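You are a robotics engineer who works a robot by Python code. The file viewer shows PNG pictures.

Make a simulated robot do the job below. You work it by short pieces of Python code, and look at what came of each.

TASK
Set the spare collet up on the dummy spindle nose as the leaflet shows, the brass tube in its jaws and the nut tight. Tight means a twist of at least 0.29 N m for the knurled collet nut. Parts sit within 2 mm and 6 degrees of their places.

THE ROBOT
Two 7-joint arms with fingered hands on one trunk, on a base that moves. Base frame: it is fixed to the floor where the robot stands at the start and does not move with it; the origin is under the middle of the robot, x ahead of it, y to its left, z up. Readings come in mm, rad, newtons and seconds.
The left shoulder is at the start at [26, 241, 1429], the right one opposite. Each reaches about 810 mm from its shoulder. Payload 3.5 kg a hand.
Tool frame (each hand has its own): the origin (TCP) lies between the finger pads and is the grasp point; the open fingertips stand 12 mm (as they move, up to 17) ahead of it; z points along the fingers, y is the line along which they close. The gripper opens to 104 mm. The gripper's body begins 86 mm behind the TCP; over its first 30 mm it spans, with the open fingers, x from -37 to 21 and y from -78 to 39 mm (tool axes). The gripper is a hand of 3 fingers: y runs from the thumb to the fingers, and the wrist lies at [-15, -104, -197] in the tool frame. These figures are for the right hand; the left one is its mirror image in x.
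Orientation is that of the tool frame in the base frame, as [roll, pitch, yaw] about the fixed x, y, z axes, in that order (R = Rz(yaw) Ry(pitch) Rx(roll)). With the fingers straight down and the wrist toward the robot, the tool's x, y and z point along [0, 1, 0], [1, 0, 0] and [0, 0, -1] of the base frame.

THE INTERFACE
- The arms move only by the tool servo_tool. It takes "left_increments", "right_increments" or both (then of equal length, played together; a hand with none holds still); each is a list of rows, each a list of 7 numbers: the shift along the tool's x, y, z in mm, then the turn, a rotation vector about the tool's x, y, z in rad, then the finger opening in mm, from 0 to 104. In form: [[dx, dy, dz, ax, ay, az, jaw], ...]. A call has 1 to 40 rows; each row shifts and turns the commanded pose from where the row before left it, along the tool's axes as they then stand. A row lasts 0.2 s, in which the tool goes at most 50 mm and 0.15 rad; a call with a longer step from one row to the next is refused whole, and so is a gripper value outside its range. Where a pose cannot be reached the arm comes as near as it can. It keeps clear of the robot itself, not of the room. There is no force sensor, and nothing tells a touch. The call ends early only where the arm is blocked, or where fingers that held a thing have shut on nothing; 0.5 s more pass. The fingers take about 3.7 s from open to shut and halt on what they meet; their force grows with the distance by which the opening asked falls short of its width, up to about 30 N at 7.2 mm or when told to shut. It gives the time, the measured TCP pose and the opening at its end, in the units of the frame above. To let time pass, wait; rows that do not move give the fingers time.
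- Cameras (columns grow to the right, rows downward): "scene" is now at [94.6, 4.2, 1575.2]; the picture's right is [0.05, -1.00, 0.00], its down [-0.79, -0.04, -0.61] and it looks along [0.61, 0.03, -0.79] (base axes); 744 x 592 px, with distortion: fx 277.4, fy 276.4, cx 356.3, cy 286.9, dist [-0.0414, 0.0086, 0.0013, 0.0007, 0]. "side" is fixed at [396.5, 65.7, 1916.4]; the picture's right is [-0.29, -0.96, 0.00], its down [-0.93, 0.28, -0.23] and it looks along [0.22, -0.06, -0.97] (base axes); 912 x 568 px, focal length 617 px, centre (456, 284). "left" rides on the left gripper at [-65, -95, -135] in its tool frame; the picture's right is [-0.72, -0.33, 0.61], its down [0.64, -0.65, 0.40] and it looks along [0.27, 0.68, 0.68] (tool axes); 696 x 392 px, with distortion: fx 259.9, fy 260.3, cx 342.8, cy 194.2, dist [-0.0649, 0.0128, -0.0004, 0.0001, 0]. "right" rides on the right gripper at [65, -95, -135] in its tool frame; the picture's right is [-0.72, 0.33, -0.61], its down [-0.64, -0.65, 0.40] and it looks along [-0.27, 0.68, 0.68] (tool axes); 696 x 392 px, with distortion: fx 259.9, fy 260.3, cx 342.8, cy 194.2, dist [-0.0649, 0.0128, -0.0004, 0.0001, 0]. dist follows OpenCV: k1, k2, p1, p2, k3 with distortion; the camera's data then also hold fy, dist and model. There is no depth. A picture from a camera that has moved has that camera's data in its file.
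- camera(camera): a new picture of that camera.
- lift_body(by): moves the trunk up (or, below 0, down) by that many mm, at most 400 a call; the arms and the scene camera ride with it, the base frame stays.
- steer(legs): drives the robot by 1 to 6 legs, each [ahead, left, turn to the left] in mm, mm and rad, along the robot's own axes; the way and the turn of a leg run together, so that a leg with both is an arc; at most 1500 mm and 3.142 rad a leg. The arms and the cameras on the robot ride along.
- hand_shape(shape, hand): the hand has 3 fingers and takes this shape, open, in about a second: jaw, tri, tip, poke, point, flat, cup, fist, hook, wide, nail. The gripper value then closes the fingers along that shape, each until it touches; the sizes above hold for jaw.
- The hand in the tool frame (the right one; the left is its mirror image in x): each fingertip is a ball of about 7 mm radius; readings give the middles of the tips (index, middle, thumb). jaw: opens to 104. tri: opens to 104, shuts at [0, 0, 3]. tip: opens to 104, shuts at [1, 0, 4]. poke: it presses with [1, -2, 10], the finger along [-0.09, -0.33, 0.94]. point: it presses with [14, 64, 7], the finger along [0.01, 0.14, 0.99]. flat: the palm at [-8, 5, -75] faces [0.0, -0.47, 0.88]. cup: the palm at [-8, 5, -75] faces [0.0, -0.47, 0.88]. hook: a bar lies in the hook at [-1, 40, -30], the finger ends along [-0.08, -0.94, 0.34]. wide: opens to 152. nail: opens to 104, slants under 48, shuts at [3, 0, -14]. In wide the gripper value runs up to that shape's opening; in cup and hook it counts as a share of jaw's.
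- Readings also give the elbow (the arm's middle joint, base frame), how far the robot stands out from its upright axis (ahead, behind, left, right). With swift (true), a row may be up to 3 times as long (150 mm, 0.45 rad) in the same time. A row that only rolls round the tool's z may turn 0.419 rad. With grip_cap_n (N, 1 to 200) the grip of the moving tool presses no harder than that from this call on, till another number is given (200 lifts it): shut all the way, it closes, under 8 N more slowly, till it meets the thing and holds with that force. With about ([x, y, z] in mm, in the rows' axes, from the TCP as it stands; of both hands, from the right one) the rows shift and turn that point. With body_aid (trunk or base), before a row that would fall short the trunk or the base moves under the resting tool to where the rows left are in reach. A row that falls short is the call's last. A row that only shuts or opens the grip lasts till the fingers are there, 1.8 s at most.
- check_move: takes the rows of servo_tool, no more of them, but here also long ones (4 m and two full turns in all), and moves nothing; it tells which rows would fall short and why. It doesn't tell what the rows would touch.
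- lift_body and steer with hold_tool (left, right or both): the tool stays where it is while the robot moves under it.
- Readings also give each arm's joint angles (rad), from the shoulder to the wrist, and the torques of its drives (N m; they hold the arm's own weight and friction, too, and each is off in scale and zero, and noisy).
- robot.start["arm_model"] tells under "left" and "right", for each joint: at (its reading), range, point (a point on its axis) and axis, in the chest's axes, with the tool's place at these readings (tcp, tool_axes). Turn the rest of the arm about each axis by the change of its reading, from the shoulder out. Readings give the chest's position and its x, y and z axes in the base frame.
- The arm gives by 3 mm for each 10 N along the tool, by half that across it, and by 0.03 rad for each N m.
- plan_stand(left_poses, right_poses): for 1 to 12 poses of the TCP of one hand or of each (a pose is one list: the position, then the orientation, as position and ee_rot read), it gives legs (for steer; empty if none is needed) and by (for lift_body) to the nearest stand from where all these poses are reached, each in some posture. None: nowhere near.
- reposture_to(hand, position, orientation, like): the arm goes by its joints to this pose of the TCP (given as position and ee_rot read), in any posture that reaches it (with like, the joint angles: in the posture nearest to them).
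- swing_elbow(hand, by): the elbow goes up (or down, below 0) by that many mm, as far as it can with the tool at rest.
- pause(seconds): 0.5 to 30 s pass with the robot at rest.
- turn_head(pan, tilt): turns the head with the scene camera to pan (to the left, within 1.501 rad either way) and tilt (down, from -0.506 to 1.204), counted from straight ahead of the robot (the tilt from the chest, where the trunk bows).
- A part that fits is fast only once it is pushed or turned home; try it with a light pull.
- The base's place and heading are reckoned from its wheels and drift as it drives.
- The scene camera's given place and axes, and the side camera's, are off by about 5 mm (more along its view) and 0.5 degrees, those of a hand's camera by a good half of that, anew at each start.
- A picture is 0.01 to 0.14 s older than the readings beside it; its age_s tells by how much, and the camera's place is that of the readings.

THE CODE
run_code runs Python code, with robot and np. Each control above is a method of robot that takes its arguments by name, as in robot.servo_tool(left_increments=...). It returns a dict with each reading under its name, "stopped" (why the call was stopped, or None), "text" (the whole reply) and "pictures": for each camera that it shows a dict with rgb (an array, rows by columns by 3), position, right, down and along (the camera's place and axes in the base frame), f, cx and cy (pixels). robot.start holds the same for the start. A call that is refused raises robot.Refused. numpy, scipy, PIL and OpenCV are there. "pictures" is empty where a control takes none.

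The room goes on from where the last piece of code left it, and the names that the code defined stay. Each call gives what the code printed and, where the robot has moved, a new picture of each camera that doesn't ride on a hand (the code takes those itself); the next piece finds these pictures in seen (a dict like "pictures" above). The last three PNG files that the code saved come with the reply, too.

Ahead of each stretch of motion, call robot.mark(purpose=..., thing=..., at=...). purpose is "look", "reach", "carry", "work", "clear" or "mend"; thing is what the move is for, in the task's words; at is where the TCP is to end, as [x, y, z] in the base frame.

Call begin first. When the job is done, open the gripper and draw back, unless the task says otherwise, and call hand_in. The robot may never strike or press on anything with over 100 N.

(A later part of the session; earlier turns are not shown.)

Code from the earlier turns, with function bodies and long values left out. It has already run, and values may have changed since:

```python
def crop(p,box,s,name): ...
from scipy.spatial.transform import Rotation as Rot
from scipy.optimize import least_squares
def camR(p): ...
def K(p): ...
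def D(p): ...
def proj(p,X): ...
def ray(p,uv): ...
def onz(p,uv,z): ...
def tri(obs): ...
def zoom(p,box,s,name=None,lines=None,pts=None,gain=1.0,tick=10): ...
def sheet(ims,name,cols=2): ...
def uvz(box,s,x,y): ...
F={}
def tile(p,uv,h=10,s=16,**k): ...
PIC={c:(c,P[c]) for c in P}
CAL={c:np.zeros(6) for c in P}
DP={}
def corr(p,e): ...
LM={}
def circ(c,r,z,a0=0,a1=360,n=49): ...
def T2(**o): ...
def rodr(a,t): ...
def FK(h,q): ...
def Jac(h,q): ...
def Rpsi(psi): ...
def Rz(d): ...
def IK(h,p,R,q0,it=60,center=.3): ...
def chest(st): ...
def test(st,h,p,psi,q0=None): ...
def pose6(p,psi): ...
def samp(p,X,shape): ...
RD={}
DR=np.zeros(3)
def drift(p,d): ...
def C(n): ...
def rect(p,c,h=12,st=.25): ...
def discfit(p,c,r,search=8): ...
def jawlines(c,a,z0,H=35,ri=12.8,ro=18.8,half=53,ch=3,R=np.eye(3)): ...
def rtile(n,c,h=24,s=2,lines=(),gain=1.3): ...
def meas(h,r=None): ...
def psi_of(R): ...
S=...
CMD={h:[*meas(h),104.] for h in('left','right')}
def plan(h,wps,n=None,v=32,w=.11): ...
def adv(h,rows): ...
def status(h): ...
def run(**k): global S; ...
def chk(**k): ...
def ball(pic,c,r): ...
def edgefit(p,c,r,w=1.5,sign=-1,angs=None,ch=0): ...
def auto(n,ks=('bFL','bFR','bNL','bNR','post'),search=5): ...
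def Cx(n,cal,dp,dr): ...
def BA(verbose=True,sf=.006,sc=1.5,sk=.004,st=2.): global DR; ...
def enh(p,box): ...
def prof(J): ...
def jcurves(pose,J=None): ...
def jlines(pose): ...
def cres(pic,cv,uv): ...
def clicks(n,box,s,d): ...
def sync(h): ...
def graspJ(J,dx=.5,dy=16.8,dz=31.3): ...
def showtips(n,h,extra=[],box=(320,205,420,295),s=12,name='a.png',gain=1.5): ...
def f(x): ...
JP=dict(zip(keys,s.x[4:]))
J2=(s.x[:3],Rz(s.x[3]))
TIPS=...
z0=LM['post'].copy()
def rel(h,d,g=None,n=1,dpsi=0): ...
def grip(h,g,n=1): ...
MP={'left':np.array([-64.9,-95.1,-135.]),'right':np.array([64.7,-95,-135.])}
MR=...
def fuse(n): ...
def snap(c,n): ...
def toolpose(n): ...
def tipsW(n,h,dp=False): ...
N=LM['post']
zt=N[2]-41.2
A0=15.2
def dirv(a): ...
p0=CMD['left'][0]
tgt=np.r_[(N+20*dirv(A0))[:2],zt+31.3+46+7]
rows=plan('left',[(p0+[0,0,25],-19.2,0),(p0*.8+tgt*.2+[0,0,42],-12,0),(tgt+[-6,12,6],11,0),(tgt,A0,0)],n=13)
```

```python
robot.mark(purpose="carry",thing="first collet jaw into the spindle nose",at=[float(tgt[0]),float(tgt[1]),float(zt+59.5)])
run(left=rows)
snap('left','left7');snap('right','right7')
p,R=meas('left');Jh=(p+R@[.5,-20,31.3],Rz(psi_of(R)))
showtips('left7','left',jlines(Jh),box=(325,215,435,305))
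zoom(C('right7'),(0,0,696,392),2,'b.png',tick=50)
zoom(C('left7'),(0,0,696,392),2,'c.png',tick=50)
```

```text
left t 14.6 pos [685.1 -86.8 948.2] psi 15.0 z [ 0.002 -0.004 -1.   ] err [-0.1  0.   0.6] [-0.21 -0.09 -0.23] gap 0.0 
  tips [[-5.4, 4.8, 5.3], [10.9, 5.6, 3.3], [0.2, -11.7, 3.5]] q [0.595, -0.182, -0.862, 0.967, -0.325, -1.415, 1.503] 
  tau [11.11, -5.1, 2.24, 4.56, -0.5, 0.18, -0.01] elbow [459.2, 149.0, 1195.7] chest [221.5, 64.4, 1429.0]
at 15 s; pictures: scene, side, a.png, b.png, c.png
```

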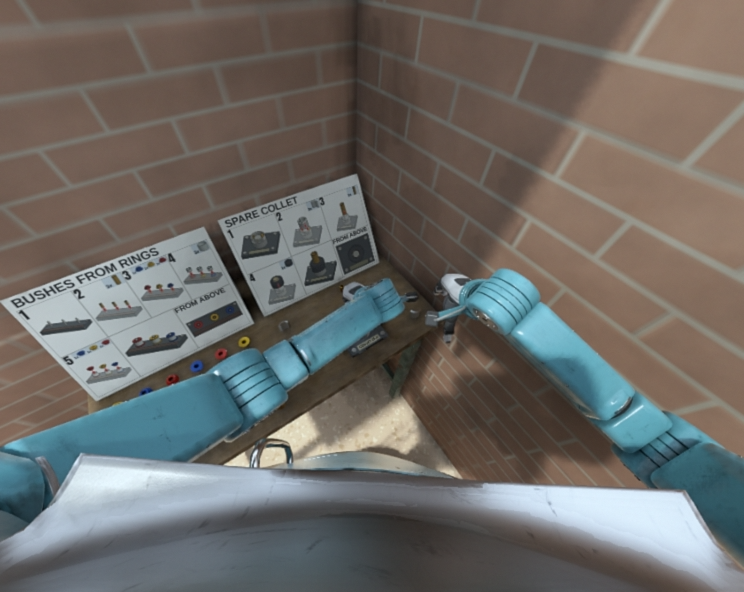

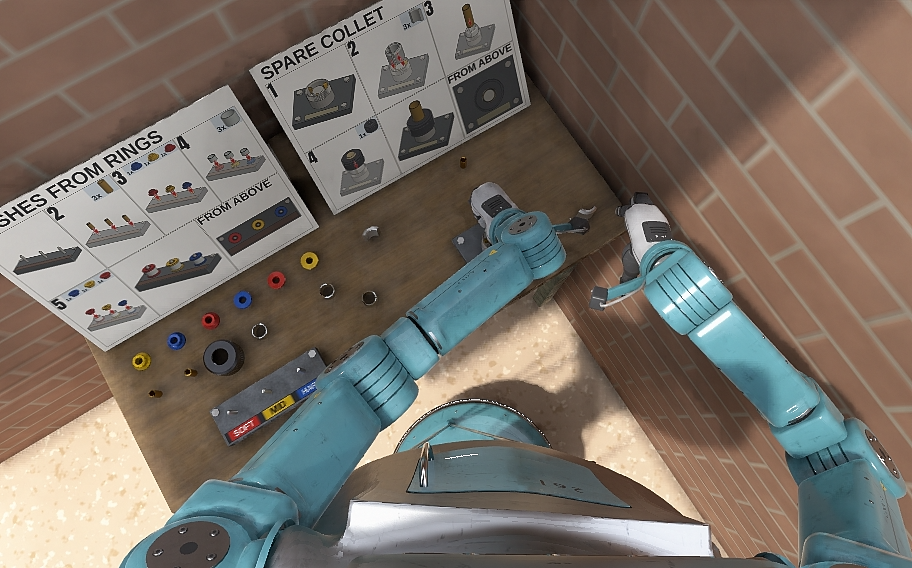

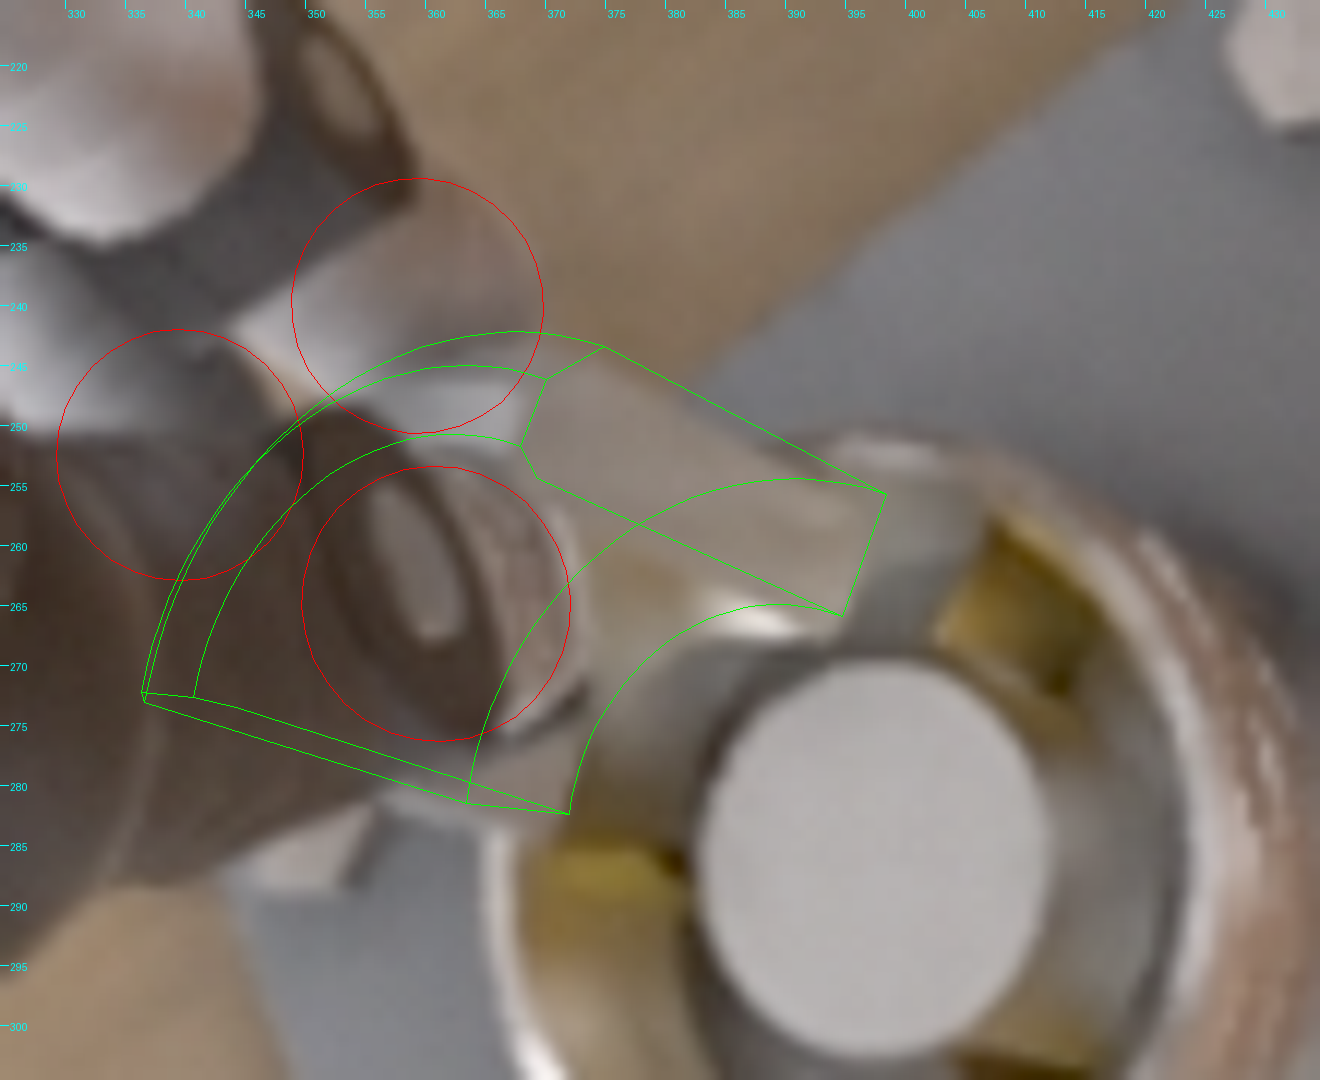

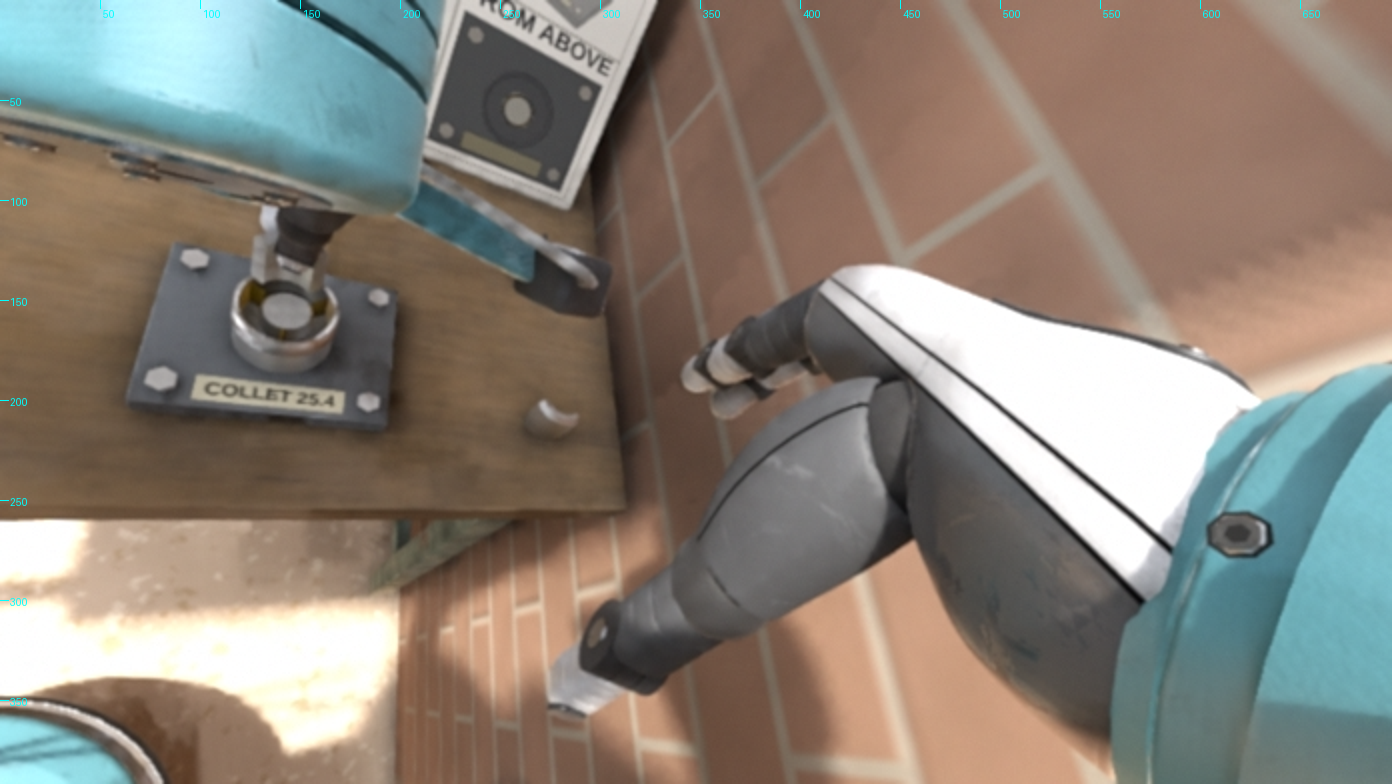

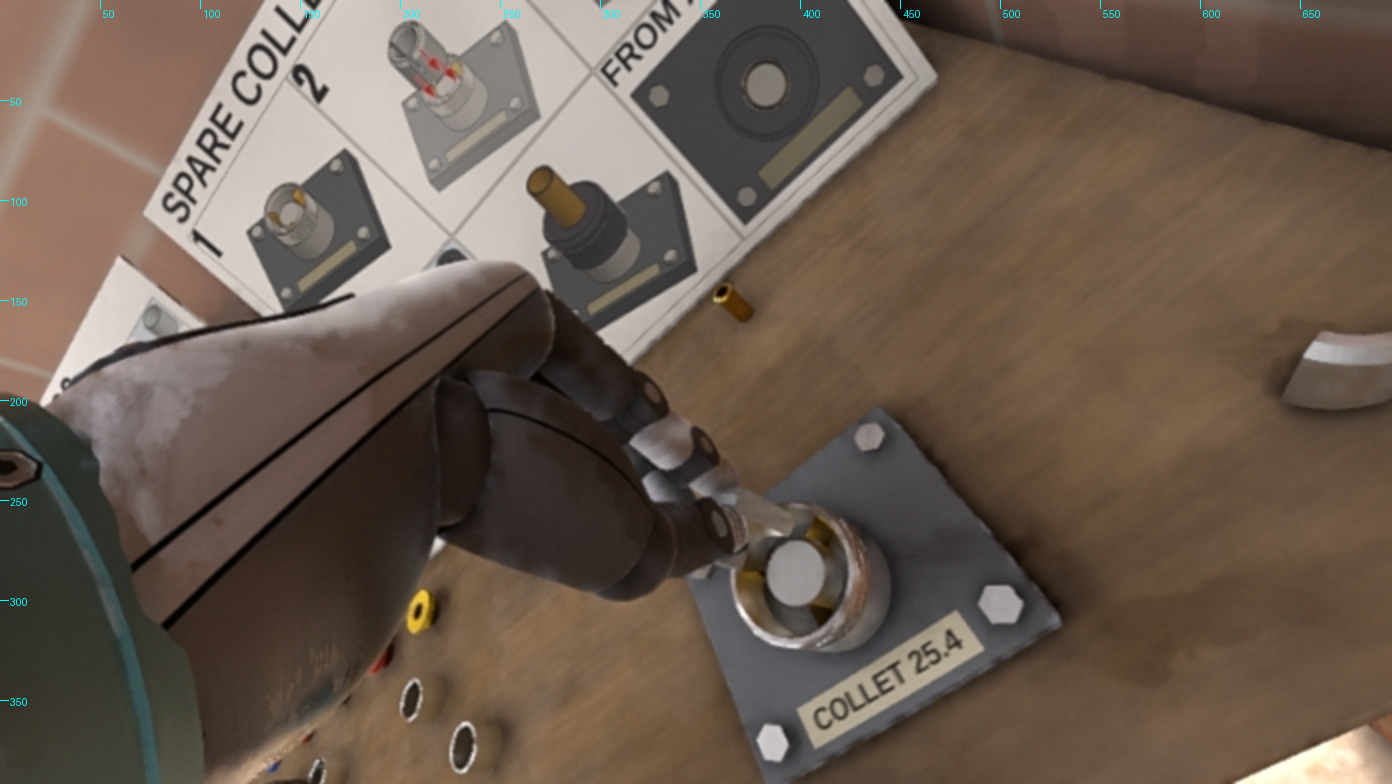

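```python
auto('left7',('bFR','bNL','bNR','post'));auto('right7')
BA(False);N=LM['post'];zt=N[2]-41.2;print(DP['left7'],toolpose('left7')[0])
b=(350,235,410,295);zoom(enh(C('left7'),b),b,18,'a.png',tick=5)
b=(118,105,172,155);sheet([zoom(enh(C('right7'),b),b,14,tick=5),zoom(enh(C('right7'),b),b,14,tick=5,lines=jlines(Jh))],'b.png')
```

```text
left7 bFR [434.1 217.8] [ 0.39 -0.09] r 5.98
left7 bNL [385.7 370.8] [ 0.37 -0.26] r 6.07
left7 bNR [499.7 301.5] [ 0.52 -0.23] r 6.06
left7 post [396.9 285.8] [ 0.44 -0.03] r 11.35
right7 bFL [ 97.  128.7] [-0.25 -0.1 ] r 6.13
right7 bFR [189.1 148.2] [-0.14 -0.05] r 6.08
right7 bNL [ 80.1 188.7] [-0.21 -0.03] r 6.14
right7 bNR [183.9 200.4] [-0.23 -0.11] r 6.06
right7 post [143.2 154.9] [0.01 0.05] r 11.46
chi2 62.81361131378749 209 drift [-4.387 -3.459 -0.003]
scene [-0.873 -0.402  0.063] [ 0.202  0.116 -0.057] [-0.001 -0.461  0.612 -0.   ] sd [2.2 2.3 3.6] [0.2  0.21 0.12] [0.004 1.082 1.011 0.004]
right [ 1.841 -1.391  0.992] [0.012 0.13  0.042] [ 0.001 -0.61  -0.063  0.001] sd [1.2 1.  1.7] [0.15 0.15 0.11] [0.004 0.893 0.804 0.002]
left [-1.143 -1.291  6.92 ] [-0.05   0.021 -0.001] [ 0.    -0.681  0.116 -0.001] sd [0.6 0.5 1.1] [0.11 0.12 0.08] [0.002 0.691 0.622 0.001]
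side [-0.172  1.493 -1.938] [-0.177 -0.048 -0.072] [-0.003  0.062 -0.766 -0.   ] sd [2.6 2.8 4.4] [0.18 0.17 0.13] [0.004 1.39  1.375 0.   ]
post [666.3 -92.  904.2] sd [0.6 0.5 0.9] maxres 0.33
tubeTop [538.9 158.8 931.5] sd [0.8 0.7 1.1] maxres 0.19
lfBL [806.2 168.4 862.7] sd [1.2 0.9 1.6] maxres 0.52
tips [array([0.6, 0.2]), array([-1.8,  0. ]), array([ 1.1, -1.1]), array([ 0.4, -0.1]), array([-0.4, -1.1]), array([ 0.6, -1.1]), array([ 0.4, -0.7]), array([ 0.9, -0.1])]
[ 0.013  0.107 -0.054 -0.     0.     0.   ] [685.122 -86.858 948.389]
at 15 s; pictures: a.png, b.png
```

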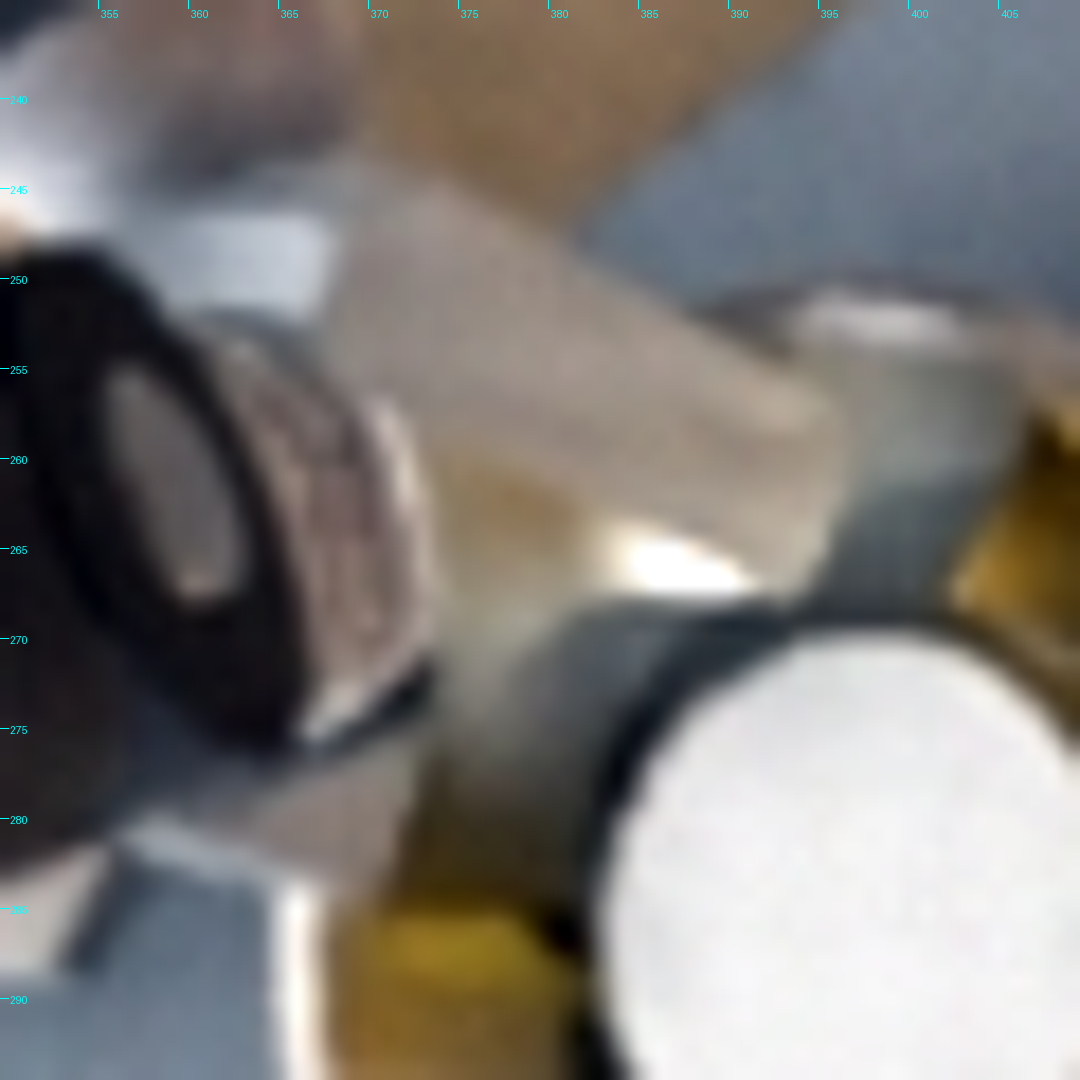

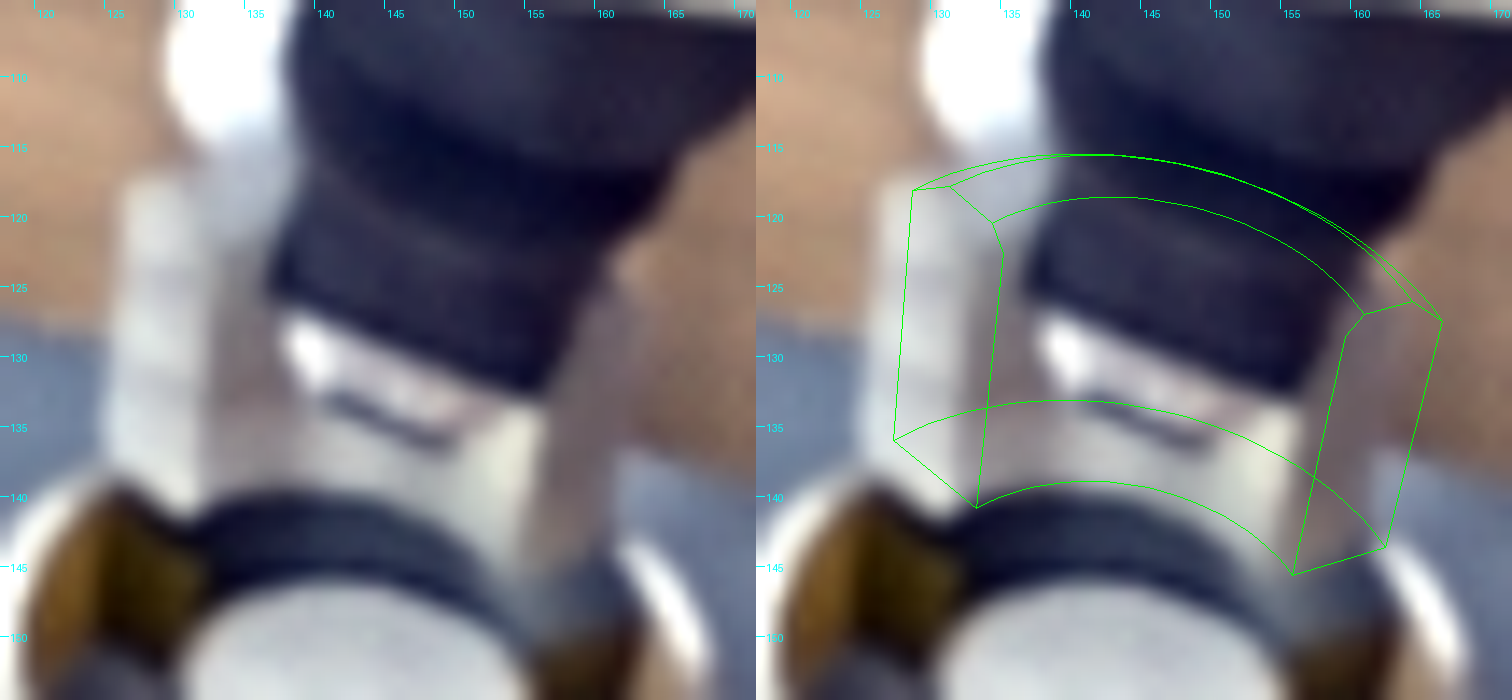

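```python
JP.update(ri=13.0,ro=20.3,half=53.3)
def fitjaw(ob,J0,tilt=5,zs=3):
    CC={n:C(n) for n in {o[0] for o in ob}}
    def P_(x): return (J0[0]+x[:3],J0[1]@Rot.from_rotvec(np.radians(x[3:])).as_matrix())
    def f(x):
        d=jcurves(P_(x));return np.r_[np.array(sum([cres(CC[n],d[k],uv) for n,k,uv in ob],[]))/.35,x[2]/zs,x[3:5]/tilt]
    s=least_squares(f,np.zeros(6),loss='soft_l1',f_scale=1.5);sd=np.sqrt(np.diag(np.linalg.inv(s.jac.T@s.jac)))
    print('fit',s.x.round(2),'sd',sd.round(2),'rms px %.2f'%(s.fun.std()*.35));return P_(s.x)
def relpocket(J,a):
    Rp=Rz(a);o,R=J;b=Rp.T@(o+R@[16.6,0,0]-[N[0],N[1],zt]);t=Rp.T@(o+R@[16.6,0,35]-[N[0],N[1],zt])
    print('bottom mid (rad,tan,z)',b.round(2),'top mid',t.round(2),'rot',np.degrees(Rot.from_matrix(Rp.T@R).as_rotvec()).round(1))
ob=clicks('left7',(350,235),18,{'3A':(345,218),'2A':(318,325),'oA':[(520,220),(680,310),(780,365)],'0A':(790,612),'iA':[(640,520),(740,572)],'0':[(620,597),(700,600),(408,810)],'0B':(383,912),'iB':[(200,828)],'oB':[(180,868)]})
ob+=clicks('right7',(118,105),14,{'oB':[(118,230),(112,320),(104,410)],'4B':(125,183),'iB':[(207,290),(200,400),(197,470)],'0B':(188,523),'0':[(250,495),(340,492),(420,515),(480,555)],'iA':[(540,450),(527,520)],'oA':[(630,390),(610,490)]})
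Jh=fitjaw(ob,Jh);relpocket(Jh,A0)
p,R=toolpose('left7');print('in tool',R.T@(Jh[0]-p))
b=(350,235,410,295);b2=(118,105,172,155)
sheet([zoom(enh(C('left7'),b),b,12,tick=5,lines=jlines(Jh)),zoom(enh(C('right7'),b2),b2,14,tick=5,lines=jlines(Jh))],'b.png')
```

```text
fit [-0.71  1.8  -1.21  0.69  2.07  1.15] sd [0.19 0.18 0.37 0.31 0.45 0.6 ] rms px 0.35
bottom mid (rad,tan,z) [15.9   2.69 52.08] top mid [17.17  2.28 87.05] rot [0.7 2.1 0.9]
in tool [  2.511 -20.253  32.672]
at 15 s; pictures: b.png
```

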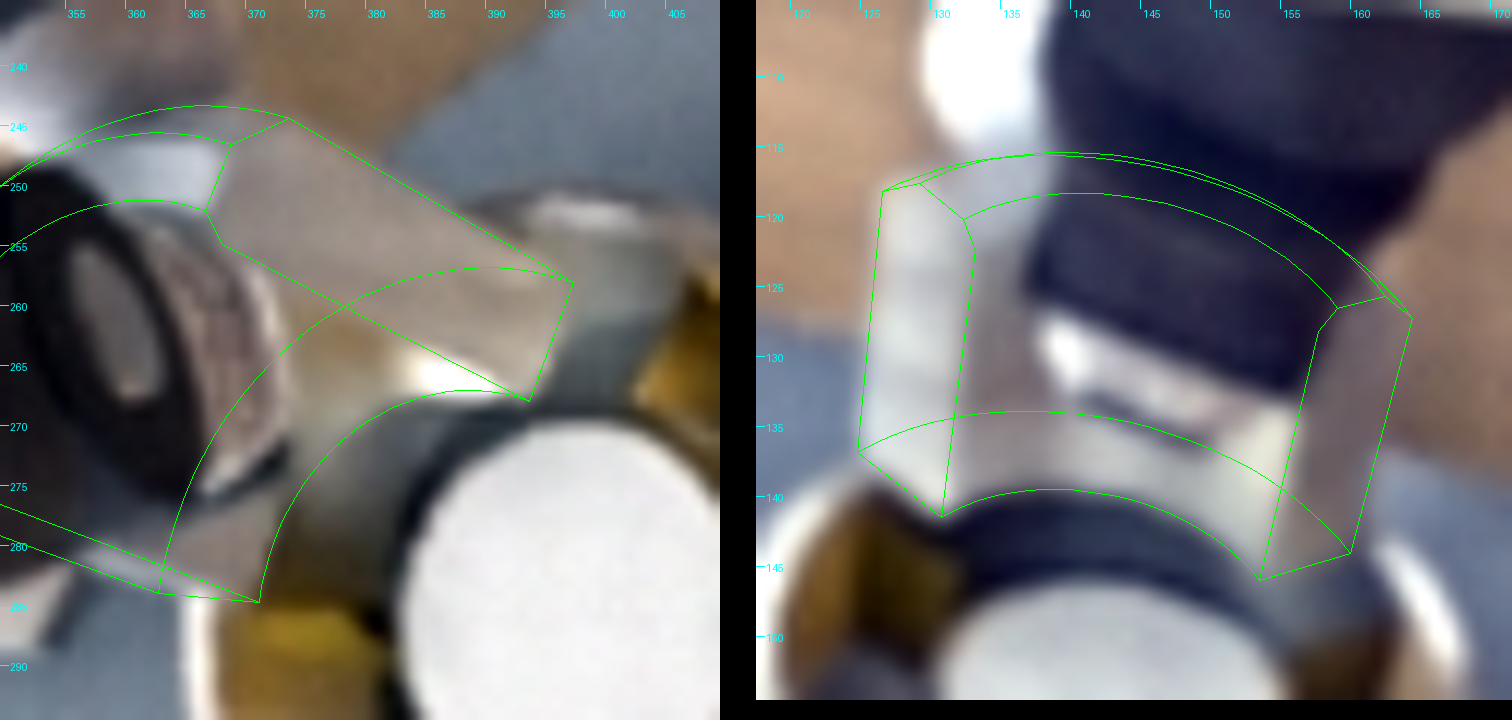

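```python
def xform(Ja,Jb,pose):
    dR=Jb[1]@Ja[1].T;return Jb[0]+dR@(pose[0]-Ja[0]),dR@pose[1]
def seatpose(a,z,dr=-.15): return (np.array([N[0],N[1],zt+z])+dr*dirv(a),Rz(a))
def jawto(h,J,targets,n):
    return plan(h,[(*xform(J,T,CMD[h]),CMD[h][2]) for T in targets],n=n)
def inhand(J,n):
    p,R=toolpose(n);return R.T@(J[0]-p),R.T@J[1]
def fromhand(I,n):
    p,R=toolpose(n);return p+R@I[0],R@I[1]
def locate(n,ks):
    auto(n,ks);c,p=PIC[n]
    s=least_squares(lambda x:np.r_[np.concatenate([(proj(Cx(n,CAL,{n:x},DR),LM[k])[0]-F[k][n])/.2 for k in ks]),x/[.5,.5,.5,.001,.001,.001]],np.zeros(6),x_scale=[1,1,1,.002,.002,.002]);DP[n]=s.x;print(n,'dp',s.x[:3].round(2))
I=inhand(Jh,'left7')
run(left=jawto('left',Jh,[seatpose(A0,48.5),seatpose(A0,44)],4))
snap('left','left8');snap('right','right8')
locate('left8',('bFR','bNL','bNR'));locate('right8',('bFL','bFR','bNL','bNR'))
Jh=fromhand(I,'left8');relpocket(Jh,A0)
b=(345,225,435,315);b2=(112,105,178,171)
sheet([zoom(enh(C('left8'),b),b,9,lines=jlines(Jh)),zoom(enh(C('right8'),b2),b2,12,lines=jlines(Jh))],'b.png')
```

```text
left t 15.8 pos [687.9 -87.8 940.7] psi 14.1 z [ 0.038 -0.007 -0.999] err [2.7 1.5 1. ] [-0.24 -0.02 -0.22] gap 0.0 
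  tips [[-5.4, 4.8, 5.3], [10.9, 5.6, 3.3], [0.2, -11.7, 3.5]] q [0.637, -0.141, -1.012, 0.948, -0.239, -1.393, 1.604] 
  tau [11.47, -4.81, 2.35, 4.24, -0.44, 0.02, 0.01] elbow [473.1, 158.1, 1197.9] chest [222.1, 64.3, 1430.9]
left8 bFR [429.5 219.3] [1.12 0.69] r 5.99
left8 bNL [378.8 378.1] [1.2  0.62] r 6.12
left8 bNR [496.8 304.3] [1.23 0.59] r 6.08
left8 dp [ 0.52  0.54 -0.89]
right8 bFL [ 90.9 131.1] [-5.97  2.84] r 3.70
right8 bFR [189.1 148.1] [-0.01 -0.12] r 6.12
right8 bNL [ 80.3 188.7] [-0.02 -0.2 ] r 6.13
right8 bNR [183.9 200.3] [-0.08 -0.18] r 6.07
right8 dp [-0.28 -0.43  0.71]
bottom mid (rad,tan,z) [17.7   0.31 44.44] top mid [17.8   0.34 79.44] rot [-0.1  0.2 -0. ]
at 16 s; pictures: scene, side, b.png
```

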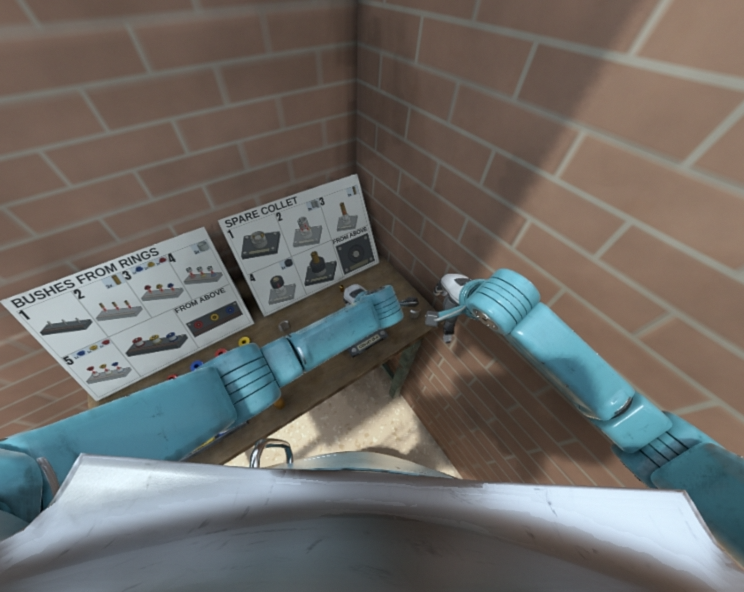

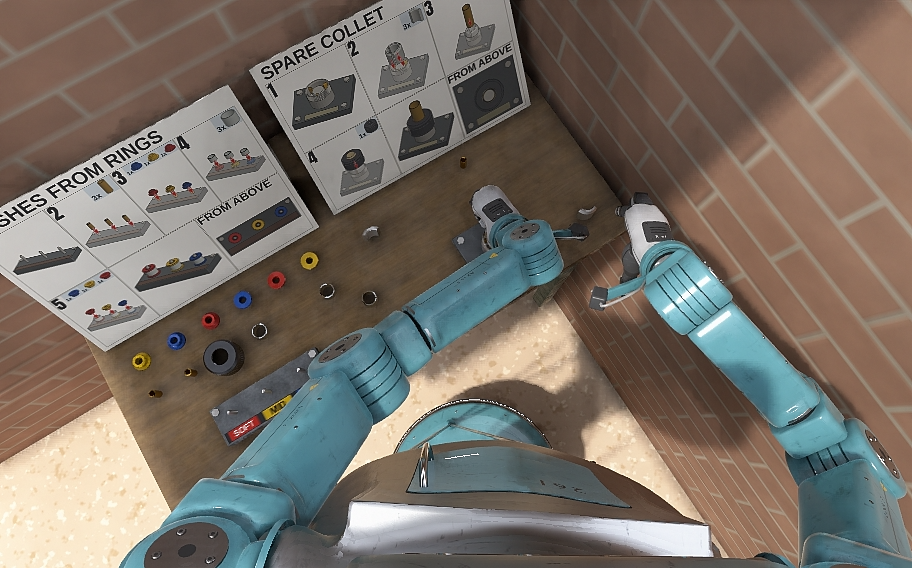

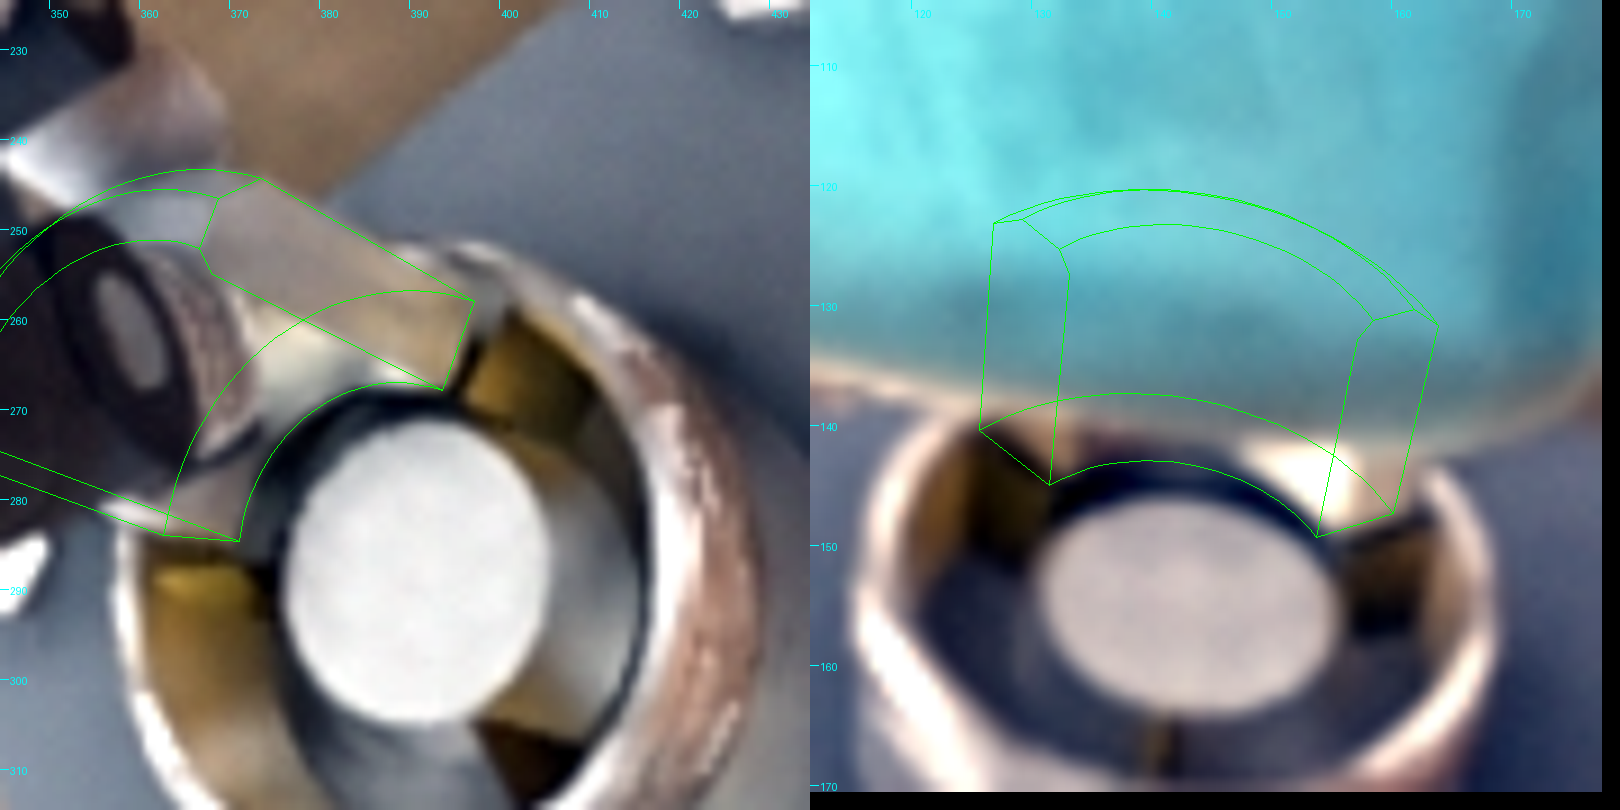

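```python
def drop(n):
    for k in F: F[k].pop(n,None)
    DP.pop(n,None)
drop('right8')
run(left=jawto('left',Jh,[seatpose(A0,41),seatpose(A0,29)],5))
snap('left','left9')
locate('left9',('bFR','bNR'))
Jh=fromhand(I,'left9');relpocket(Jh,A0)
b=(330,220,430,320)
sheet([zoom(enh(C('left9'),b),b,8,lines=jlines(Jh)+[circ(N,11.3,N[2])]),zoom(enh(C('left9'),b),b,8)],'b.png')
```

```text
left t 17.0 pos [685.1 -89.5 924.4] psi 13.9 z [ 0.041 -0.01  -0.999] err [1.1 0.5 0.2] [-0.53 -0.04 -0.44] gap 0.0 
  tips [[-5.4, 4.8, 5.3], [10.9, 5.6, 3.3], [0.2, -11.7, 3.5]] q [0.703, -0.133, -1.178, 0.864, -0.105, -1.347, 1.716] 
  tau [10.37, -4.61, 2.6, 3.27, 0.0, 0.18, -0.02] elbow [482.7, 155.3, 1209.8] chest [221.9, 64.4, 1431.0]
left9 bFR [420.  210.4] [0.33 0.12] r 6.00
left9 bNR [488.8 297.8] [0.76 0.07] r 6.06
left9 dp [-0.04  0.31 -0.76]
bottom mid (rad,tan,z) [15.9  -0.01 28.33] top mid [15.92  0.11 63.33] rot [-0.2  0.  -0.2]
at 17 s; pictures: scene, side, b.png
```

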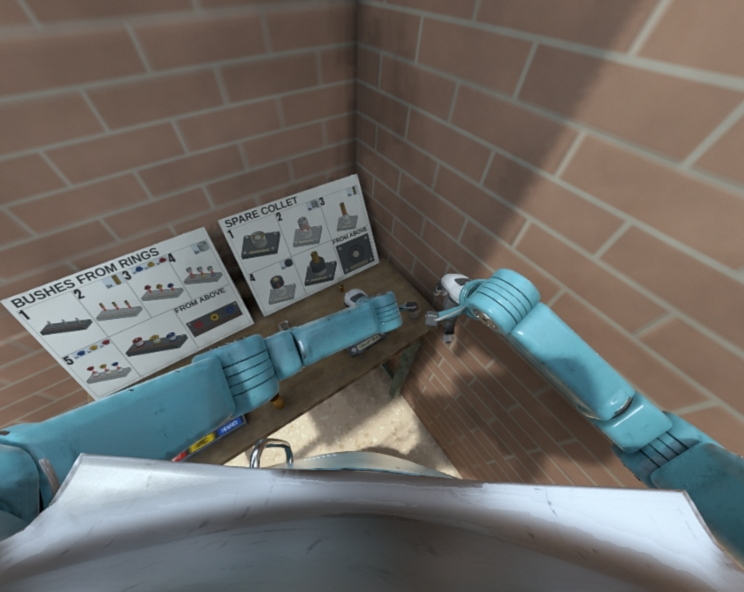

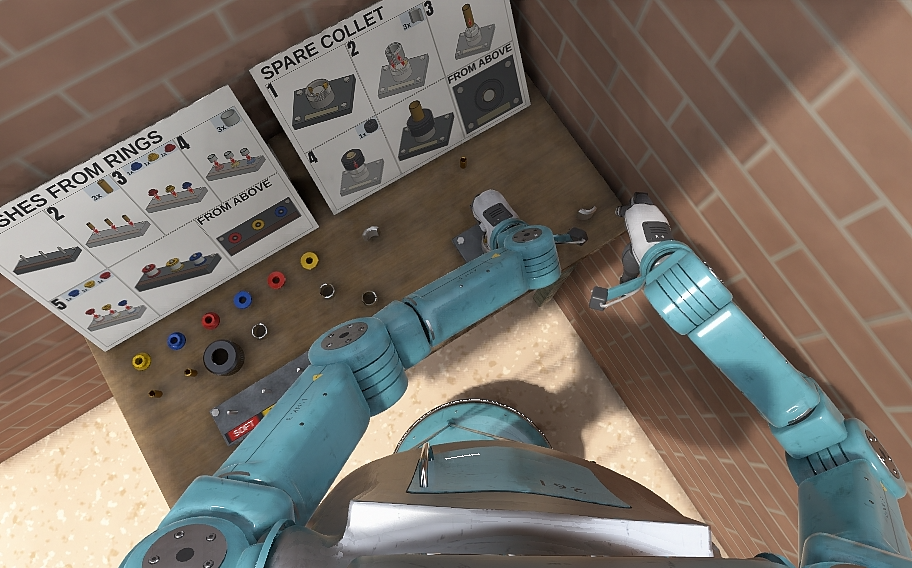

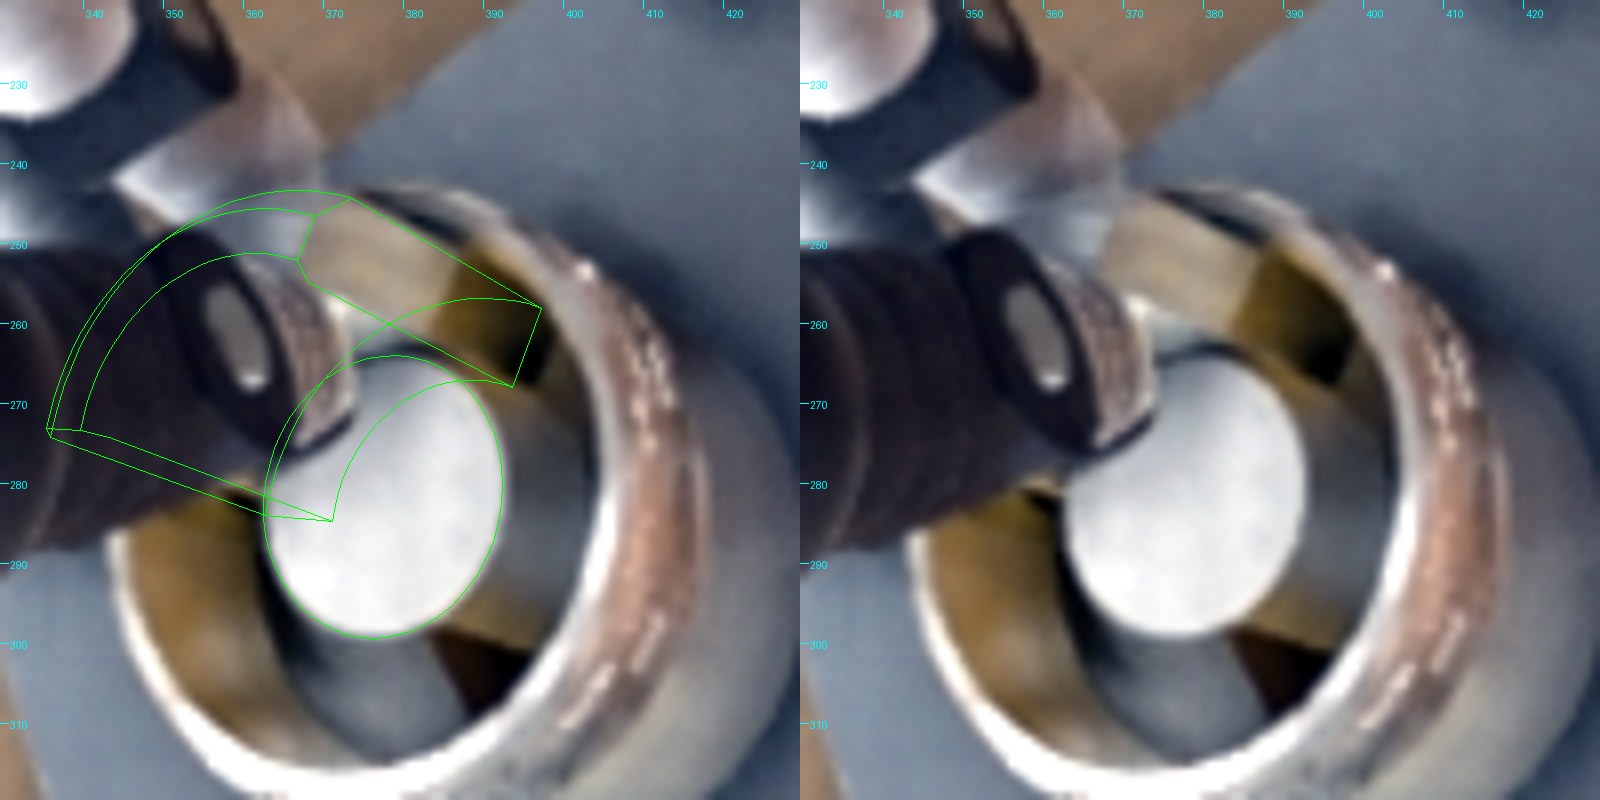

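```python
run(left=rel('left',.5*dirv(A0)+[0,0,-1.5]))
snap('left','left10');locate('left10',('bFR','bNR'));Jh=fromhand(I,'left10');relpocket(Jh,A0)
robot.mark(purpose="clear",thing="first collet jaw",at=(CMD['left'][0]+[0,0,30]).tolist())
run(left=rel('left',-2*dirv(A0),g=17,n=3))
snap('left','left11');locate('left11',('bFR','bNR'))
sheet([zoom(enh(C('left10'),b),b,8,lines=jlines(Jh)+[circ(N,11.3,N[2])]),zoom(enh(C('left11'),b),b,8,lines=jlines(seatpose(A0,28.3,0)))],'b.png')
print((tipsW('left11','left',1)-[N[0],N[1],zt])@Rz(A0))
```

```text
left t 17.6 pos [685.1 -88.5 923.7] psi 13.9 z [ 0.041 -0.01  -0.999] err [0.6 1.3 1. ] [-0.53 -0.04 -0.44] gap 0.0 
  tips [[-5.4, 4.8, 5.3], [10.9, 5.6, 3.3], [0.2, -11.7, 3.5]] q [0.717, -0.129, -1.211, 0.855, -0.073, -1.344, 1.733] 
  tau [9.16, -4.35, 2.09, 2.39, 0.32, 0.17, 0.01] elbow [487.1, 151.5, 1211.3] chest [221.7, 64.6, 1431.2]
left10 bFR [419.8 210.5] [0.16 0.3 ] r 5.97
left10 bNR [488.9 298.4] [0.4  0.28] r 6.05
left10 dp [ 0.14  0.06 -0.49]
bottom mid (rad,tan,z) [16.32 -0.14 27.63] top mid [16.35  0.04 62.63] rot [-0.3  0.  -0.2]
left t 19.5 pos [683.8 -90.3 922.8] psi 13.9 z [ 0.041 -0.007 -0.999] err [1.2 0.1 0.1] [-0.36  0.   -0.44] gap 14.4 
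  tips [[-6.1, 15.9, 4.5], [11.5, 16.0, 4.1], [0.1, -16.0, 3.7]] q [0.756, -0.115, -1.307, 0.862, 0.01, -1.351, 1.784] 
  tau [11.73, -3.97, 2.9, 3.11, -0.39, -0.05, -0.04] elbow [494.1, 152.3, 1213.7] chest [221.6, 64.5, 1429.6]
left11 bFR [417.8 207.4] [ 0.36 -0.63] r 6.05
left11 bNR [486.5 294.1] [ 0.51 -0.86] r 6.07
left11 dp [-0.53  0.61 -0.05]
[[32.358 -8.552 55.948]
 [32.842  9.046 56.044]
 [ 0.599 -1.638 55.461]]
at 20 s; pictures: scene, side, b.png
```

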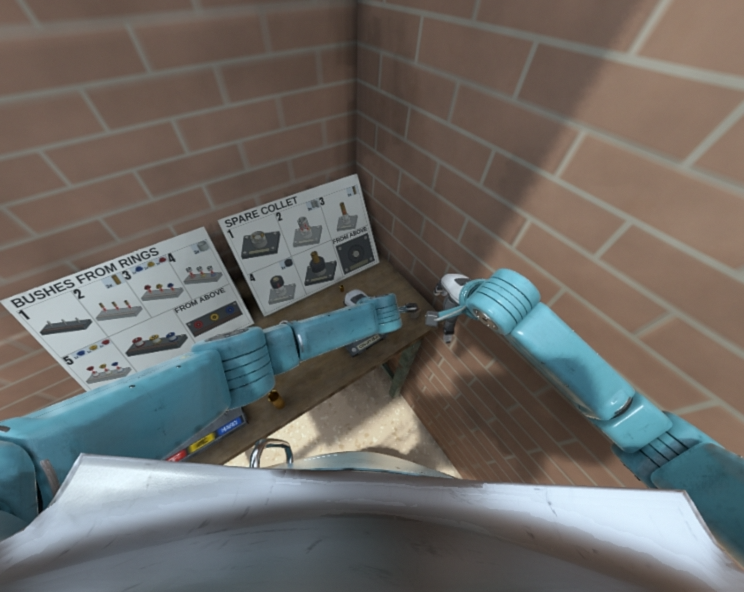

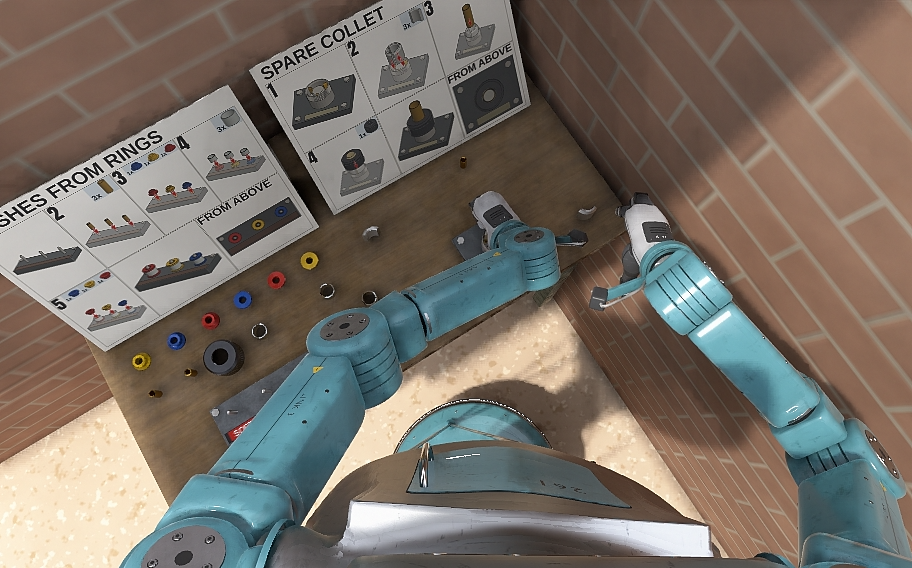

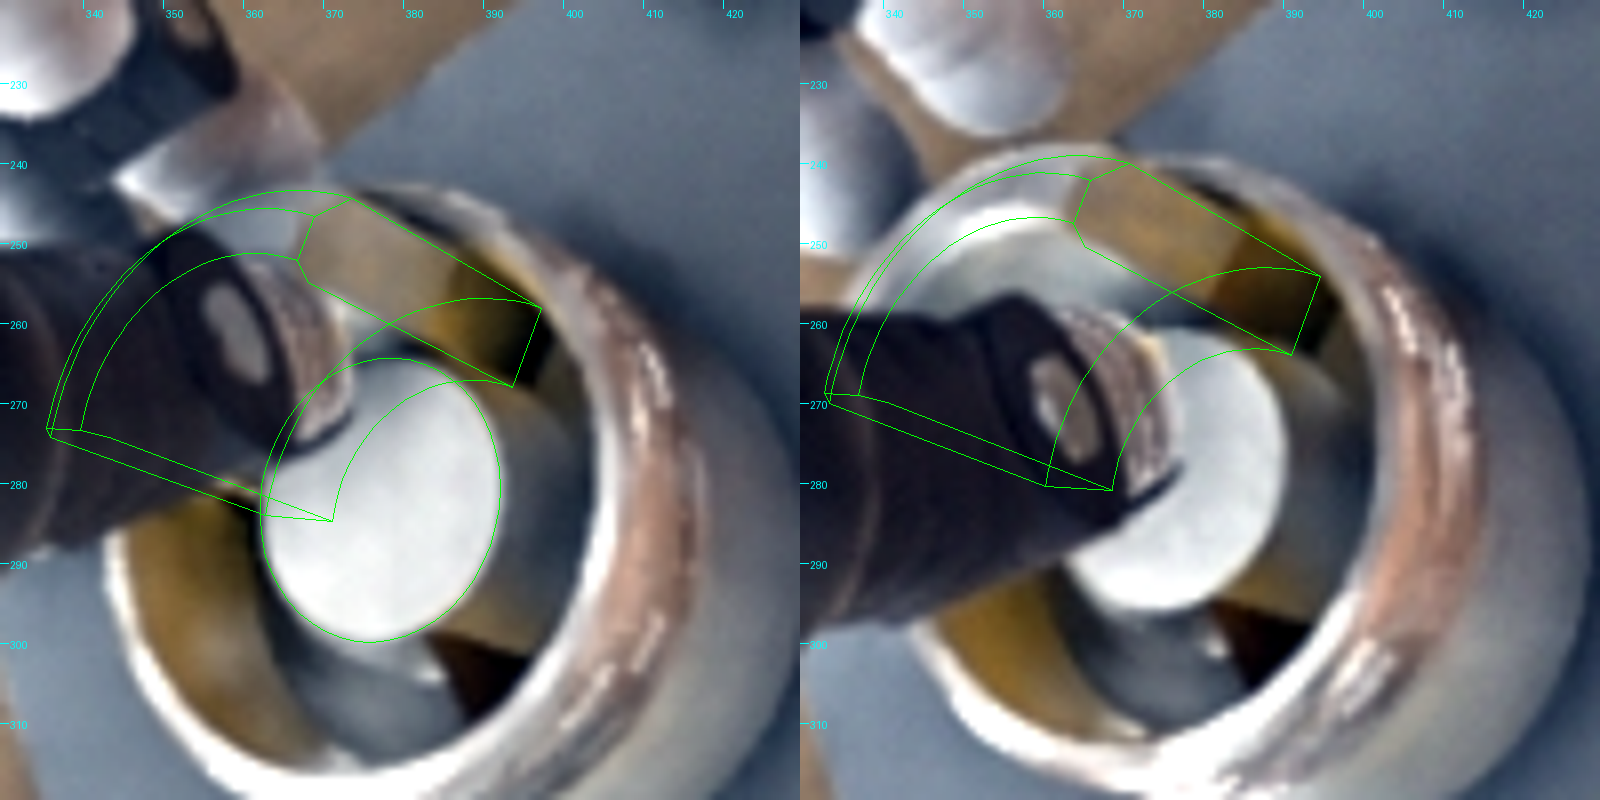

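```python
snap('side','side11')
J1=(np.array([734.5,107.5,zt]),Rz(10))
sheet([rtile(n,(745,110,zt+35),s=3,lines=jlines(J1)[1:3]) for n in('side11','left1')],'a.png',2)
```

```text
at 20 s; pictures: a.png
```

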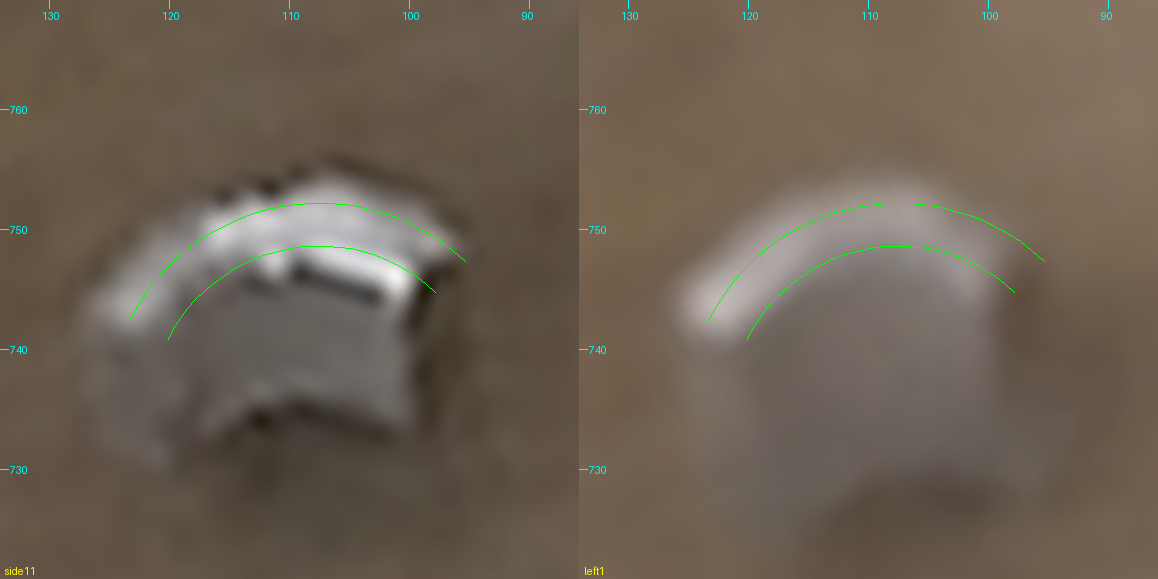

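```python
J1=(np.array([735.,109.2,zt]),Rz(11))
g,a=graspJ(J1,dx=1.5,dy=17.5)
CMD['left'][0]=CMD['left'][0]+[.7,.3,.3]
p0,R0,_=CMD['left']
robot.mark(purpose="reach",thing="second collet jaw",at=g.tolist())
run(left=plan('left',[(p0+[0,0,22],R0,17),(p0+[5,22,34],14,17),(g+[-8,-25,42],a,17),(g+[0,0,23],a,17)],n=14))
snap('left','left12');snap('right','right12')
showtips('left12','left',jlines(J1),box=(325,215,435,305))
zoom(C('left12'),(0,0,696,392),2,'c.png',tick=50,pts=list(LM.values()))
b2=(112,115,178,181);zoom(enh(C('right12'),b2),b2,12,'b.png',lines=jlines(seatpose(A0,28.3,0)))
```

```text
left t 22.8 pos [752.6 111.6 915.3] psi 10.7 z [ 0.005 -0.007 -1.   ] err [ 0.1  0.5 -2. ] [-0.41 -0.29 -0.27] gap 14.4 
  tips [[-6.1, 15.9, 4.5], [11.5, 16.0, 4.1], [0.1, -16.0, 3.7]] q [0.679, 0.532, -1.26, 1.386, 0.15, -1.206, 1.639] 
  tau [10.22, 1.13, 5.24, 2.76, -0.4, 0.09, -0.01] elbow [534.1, 342.4, 1218.3] chest [221.6, 64.5, 1429.4]
at 23 s; pictures: scene, side, a.png, c.png, b.png
```

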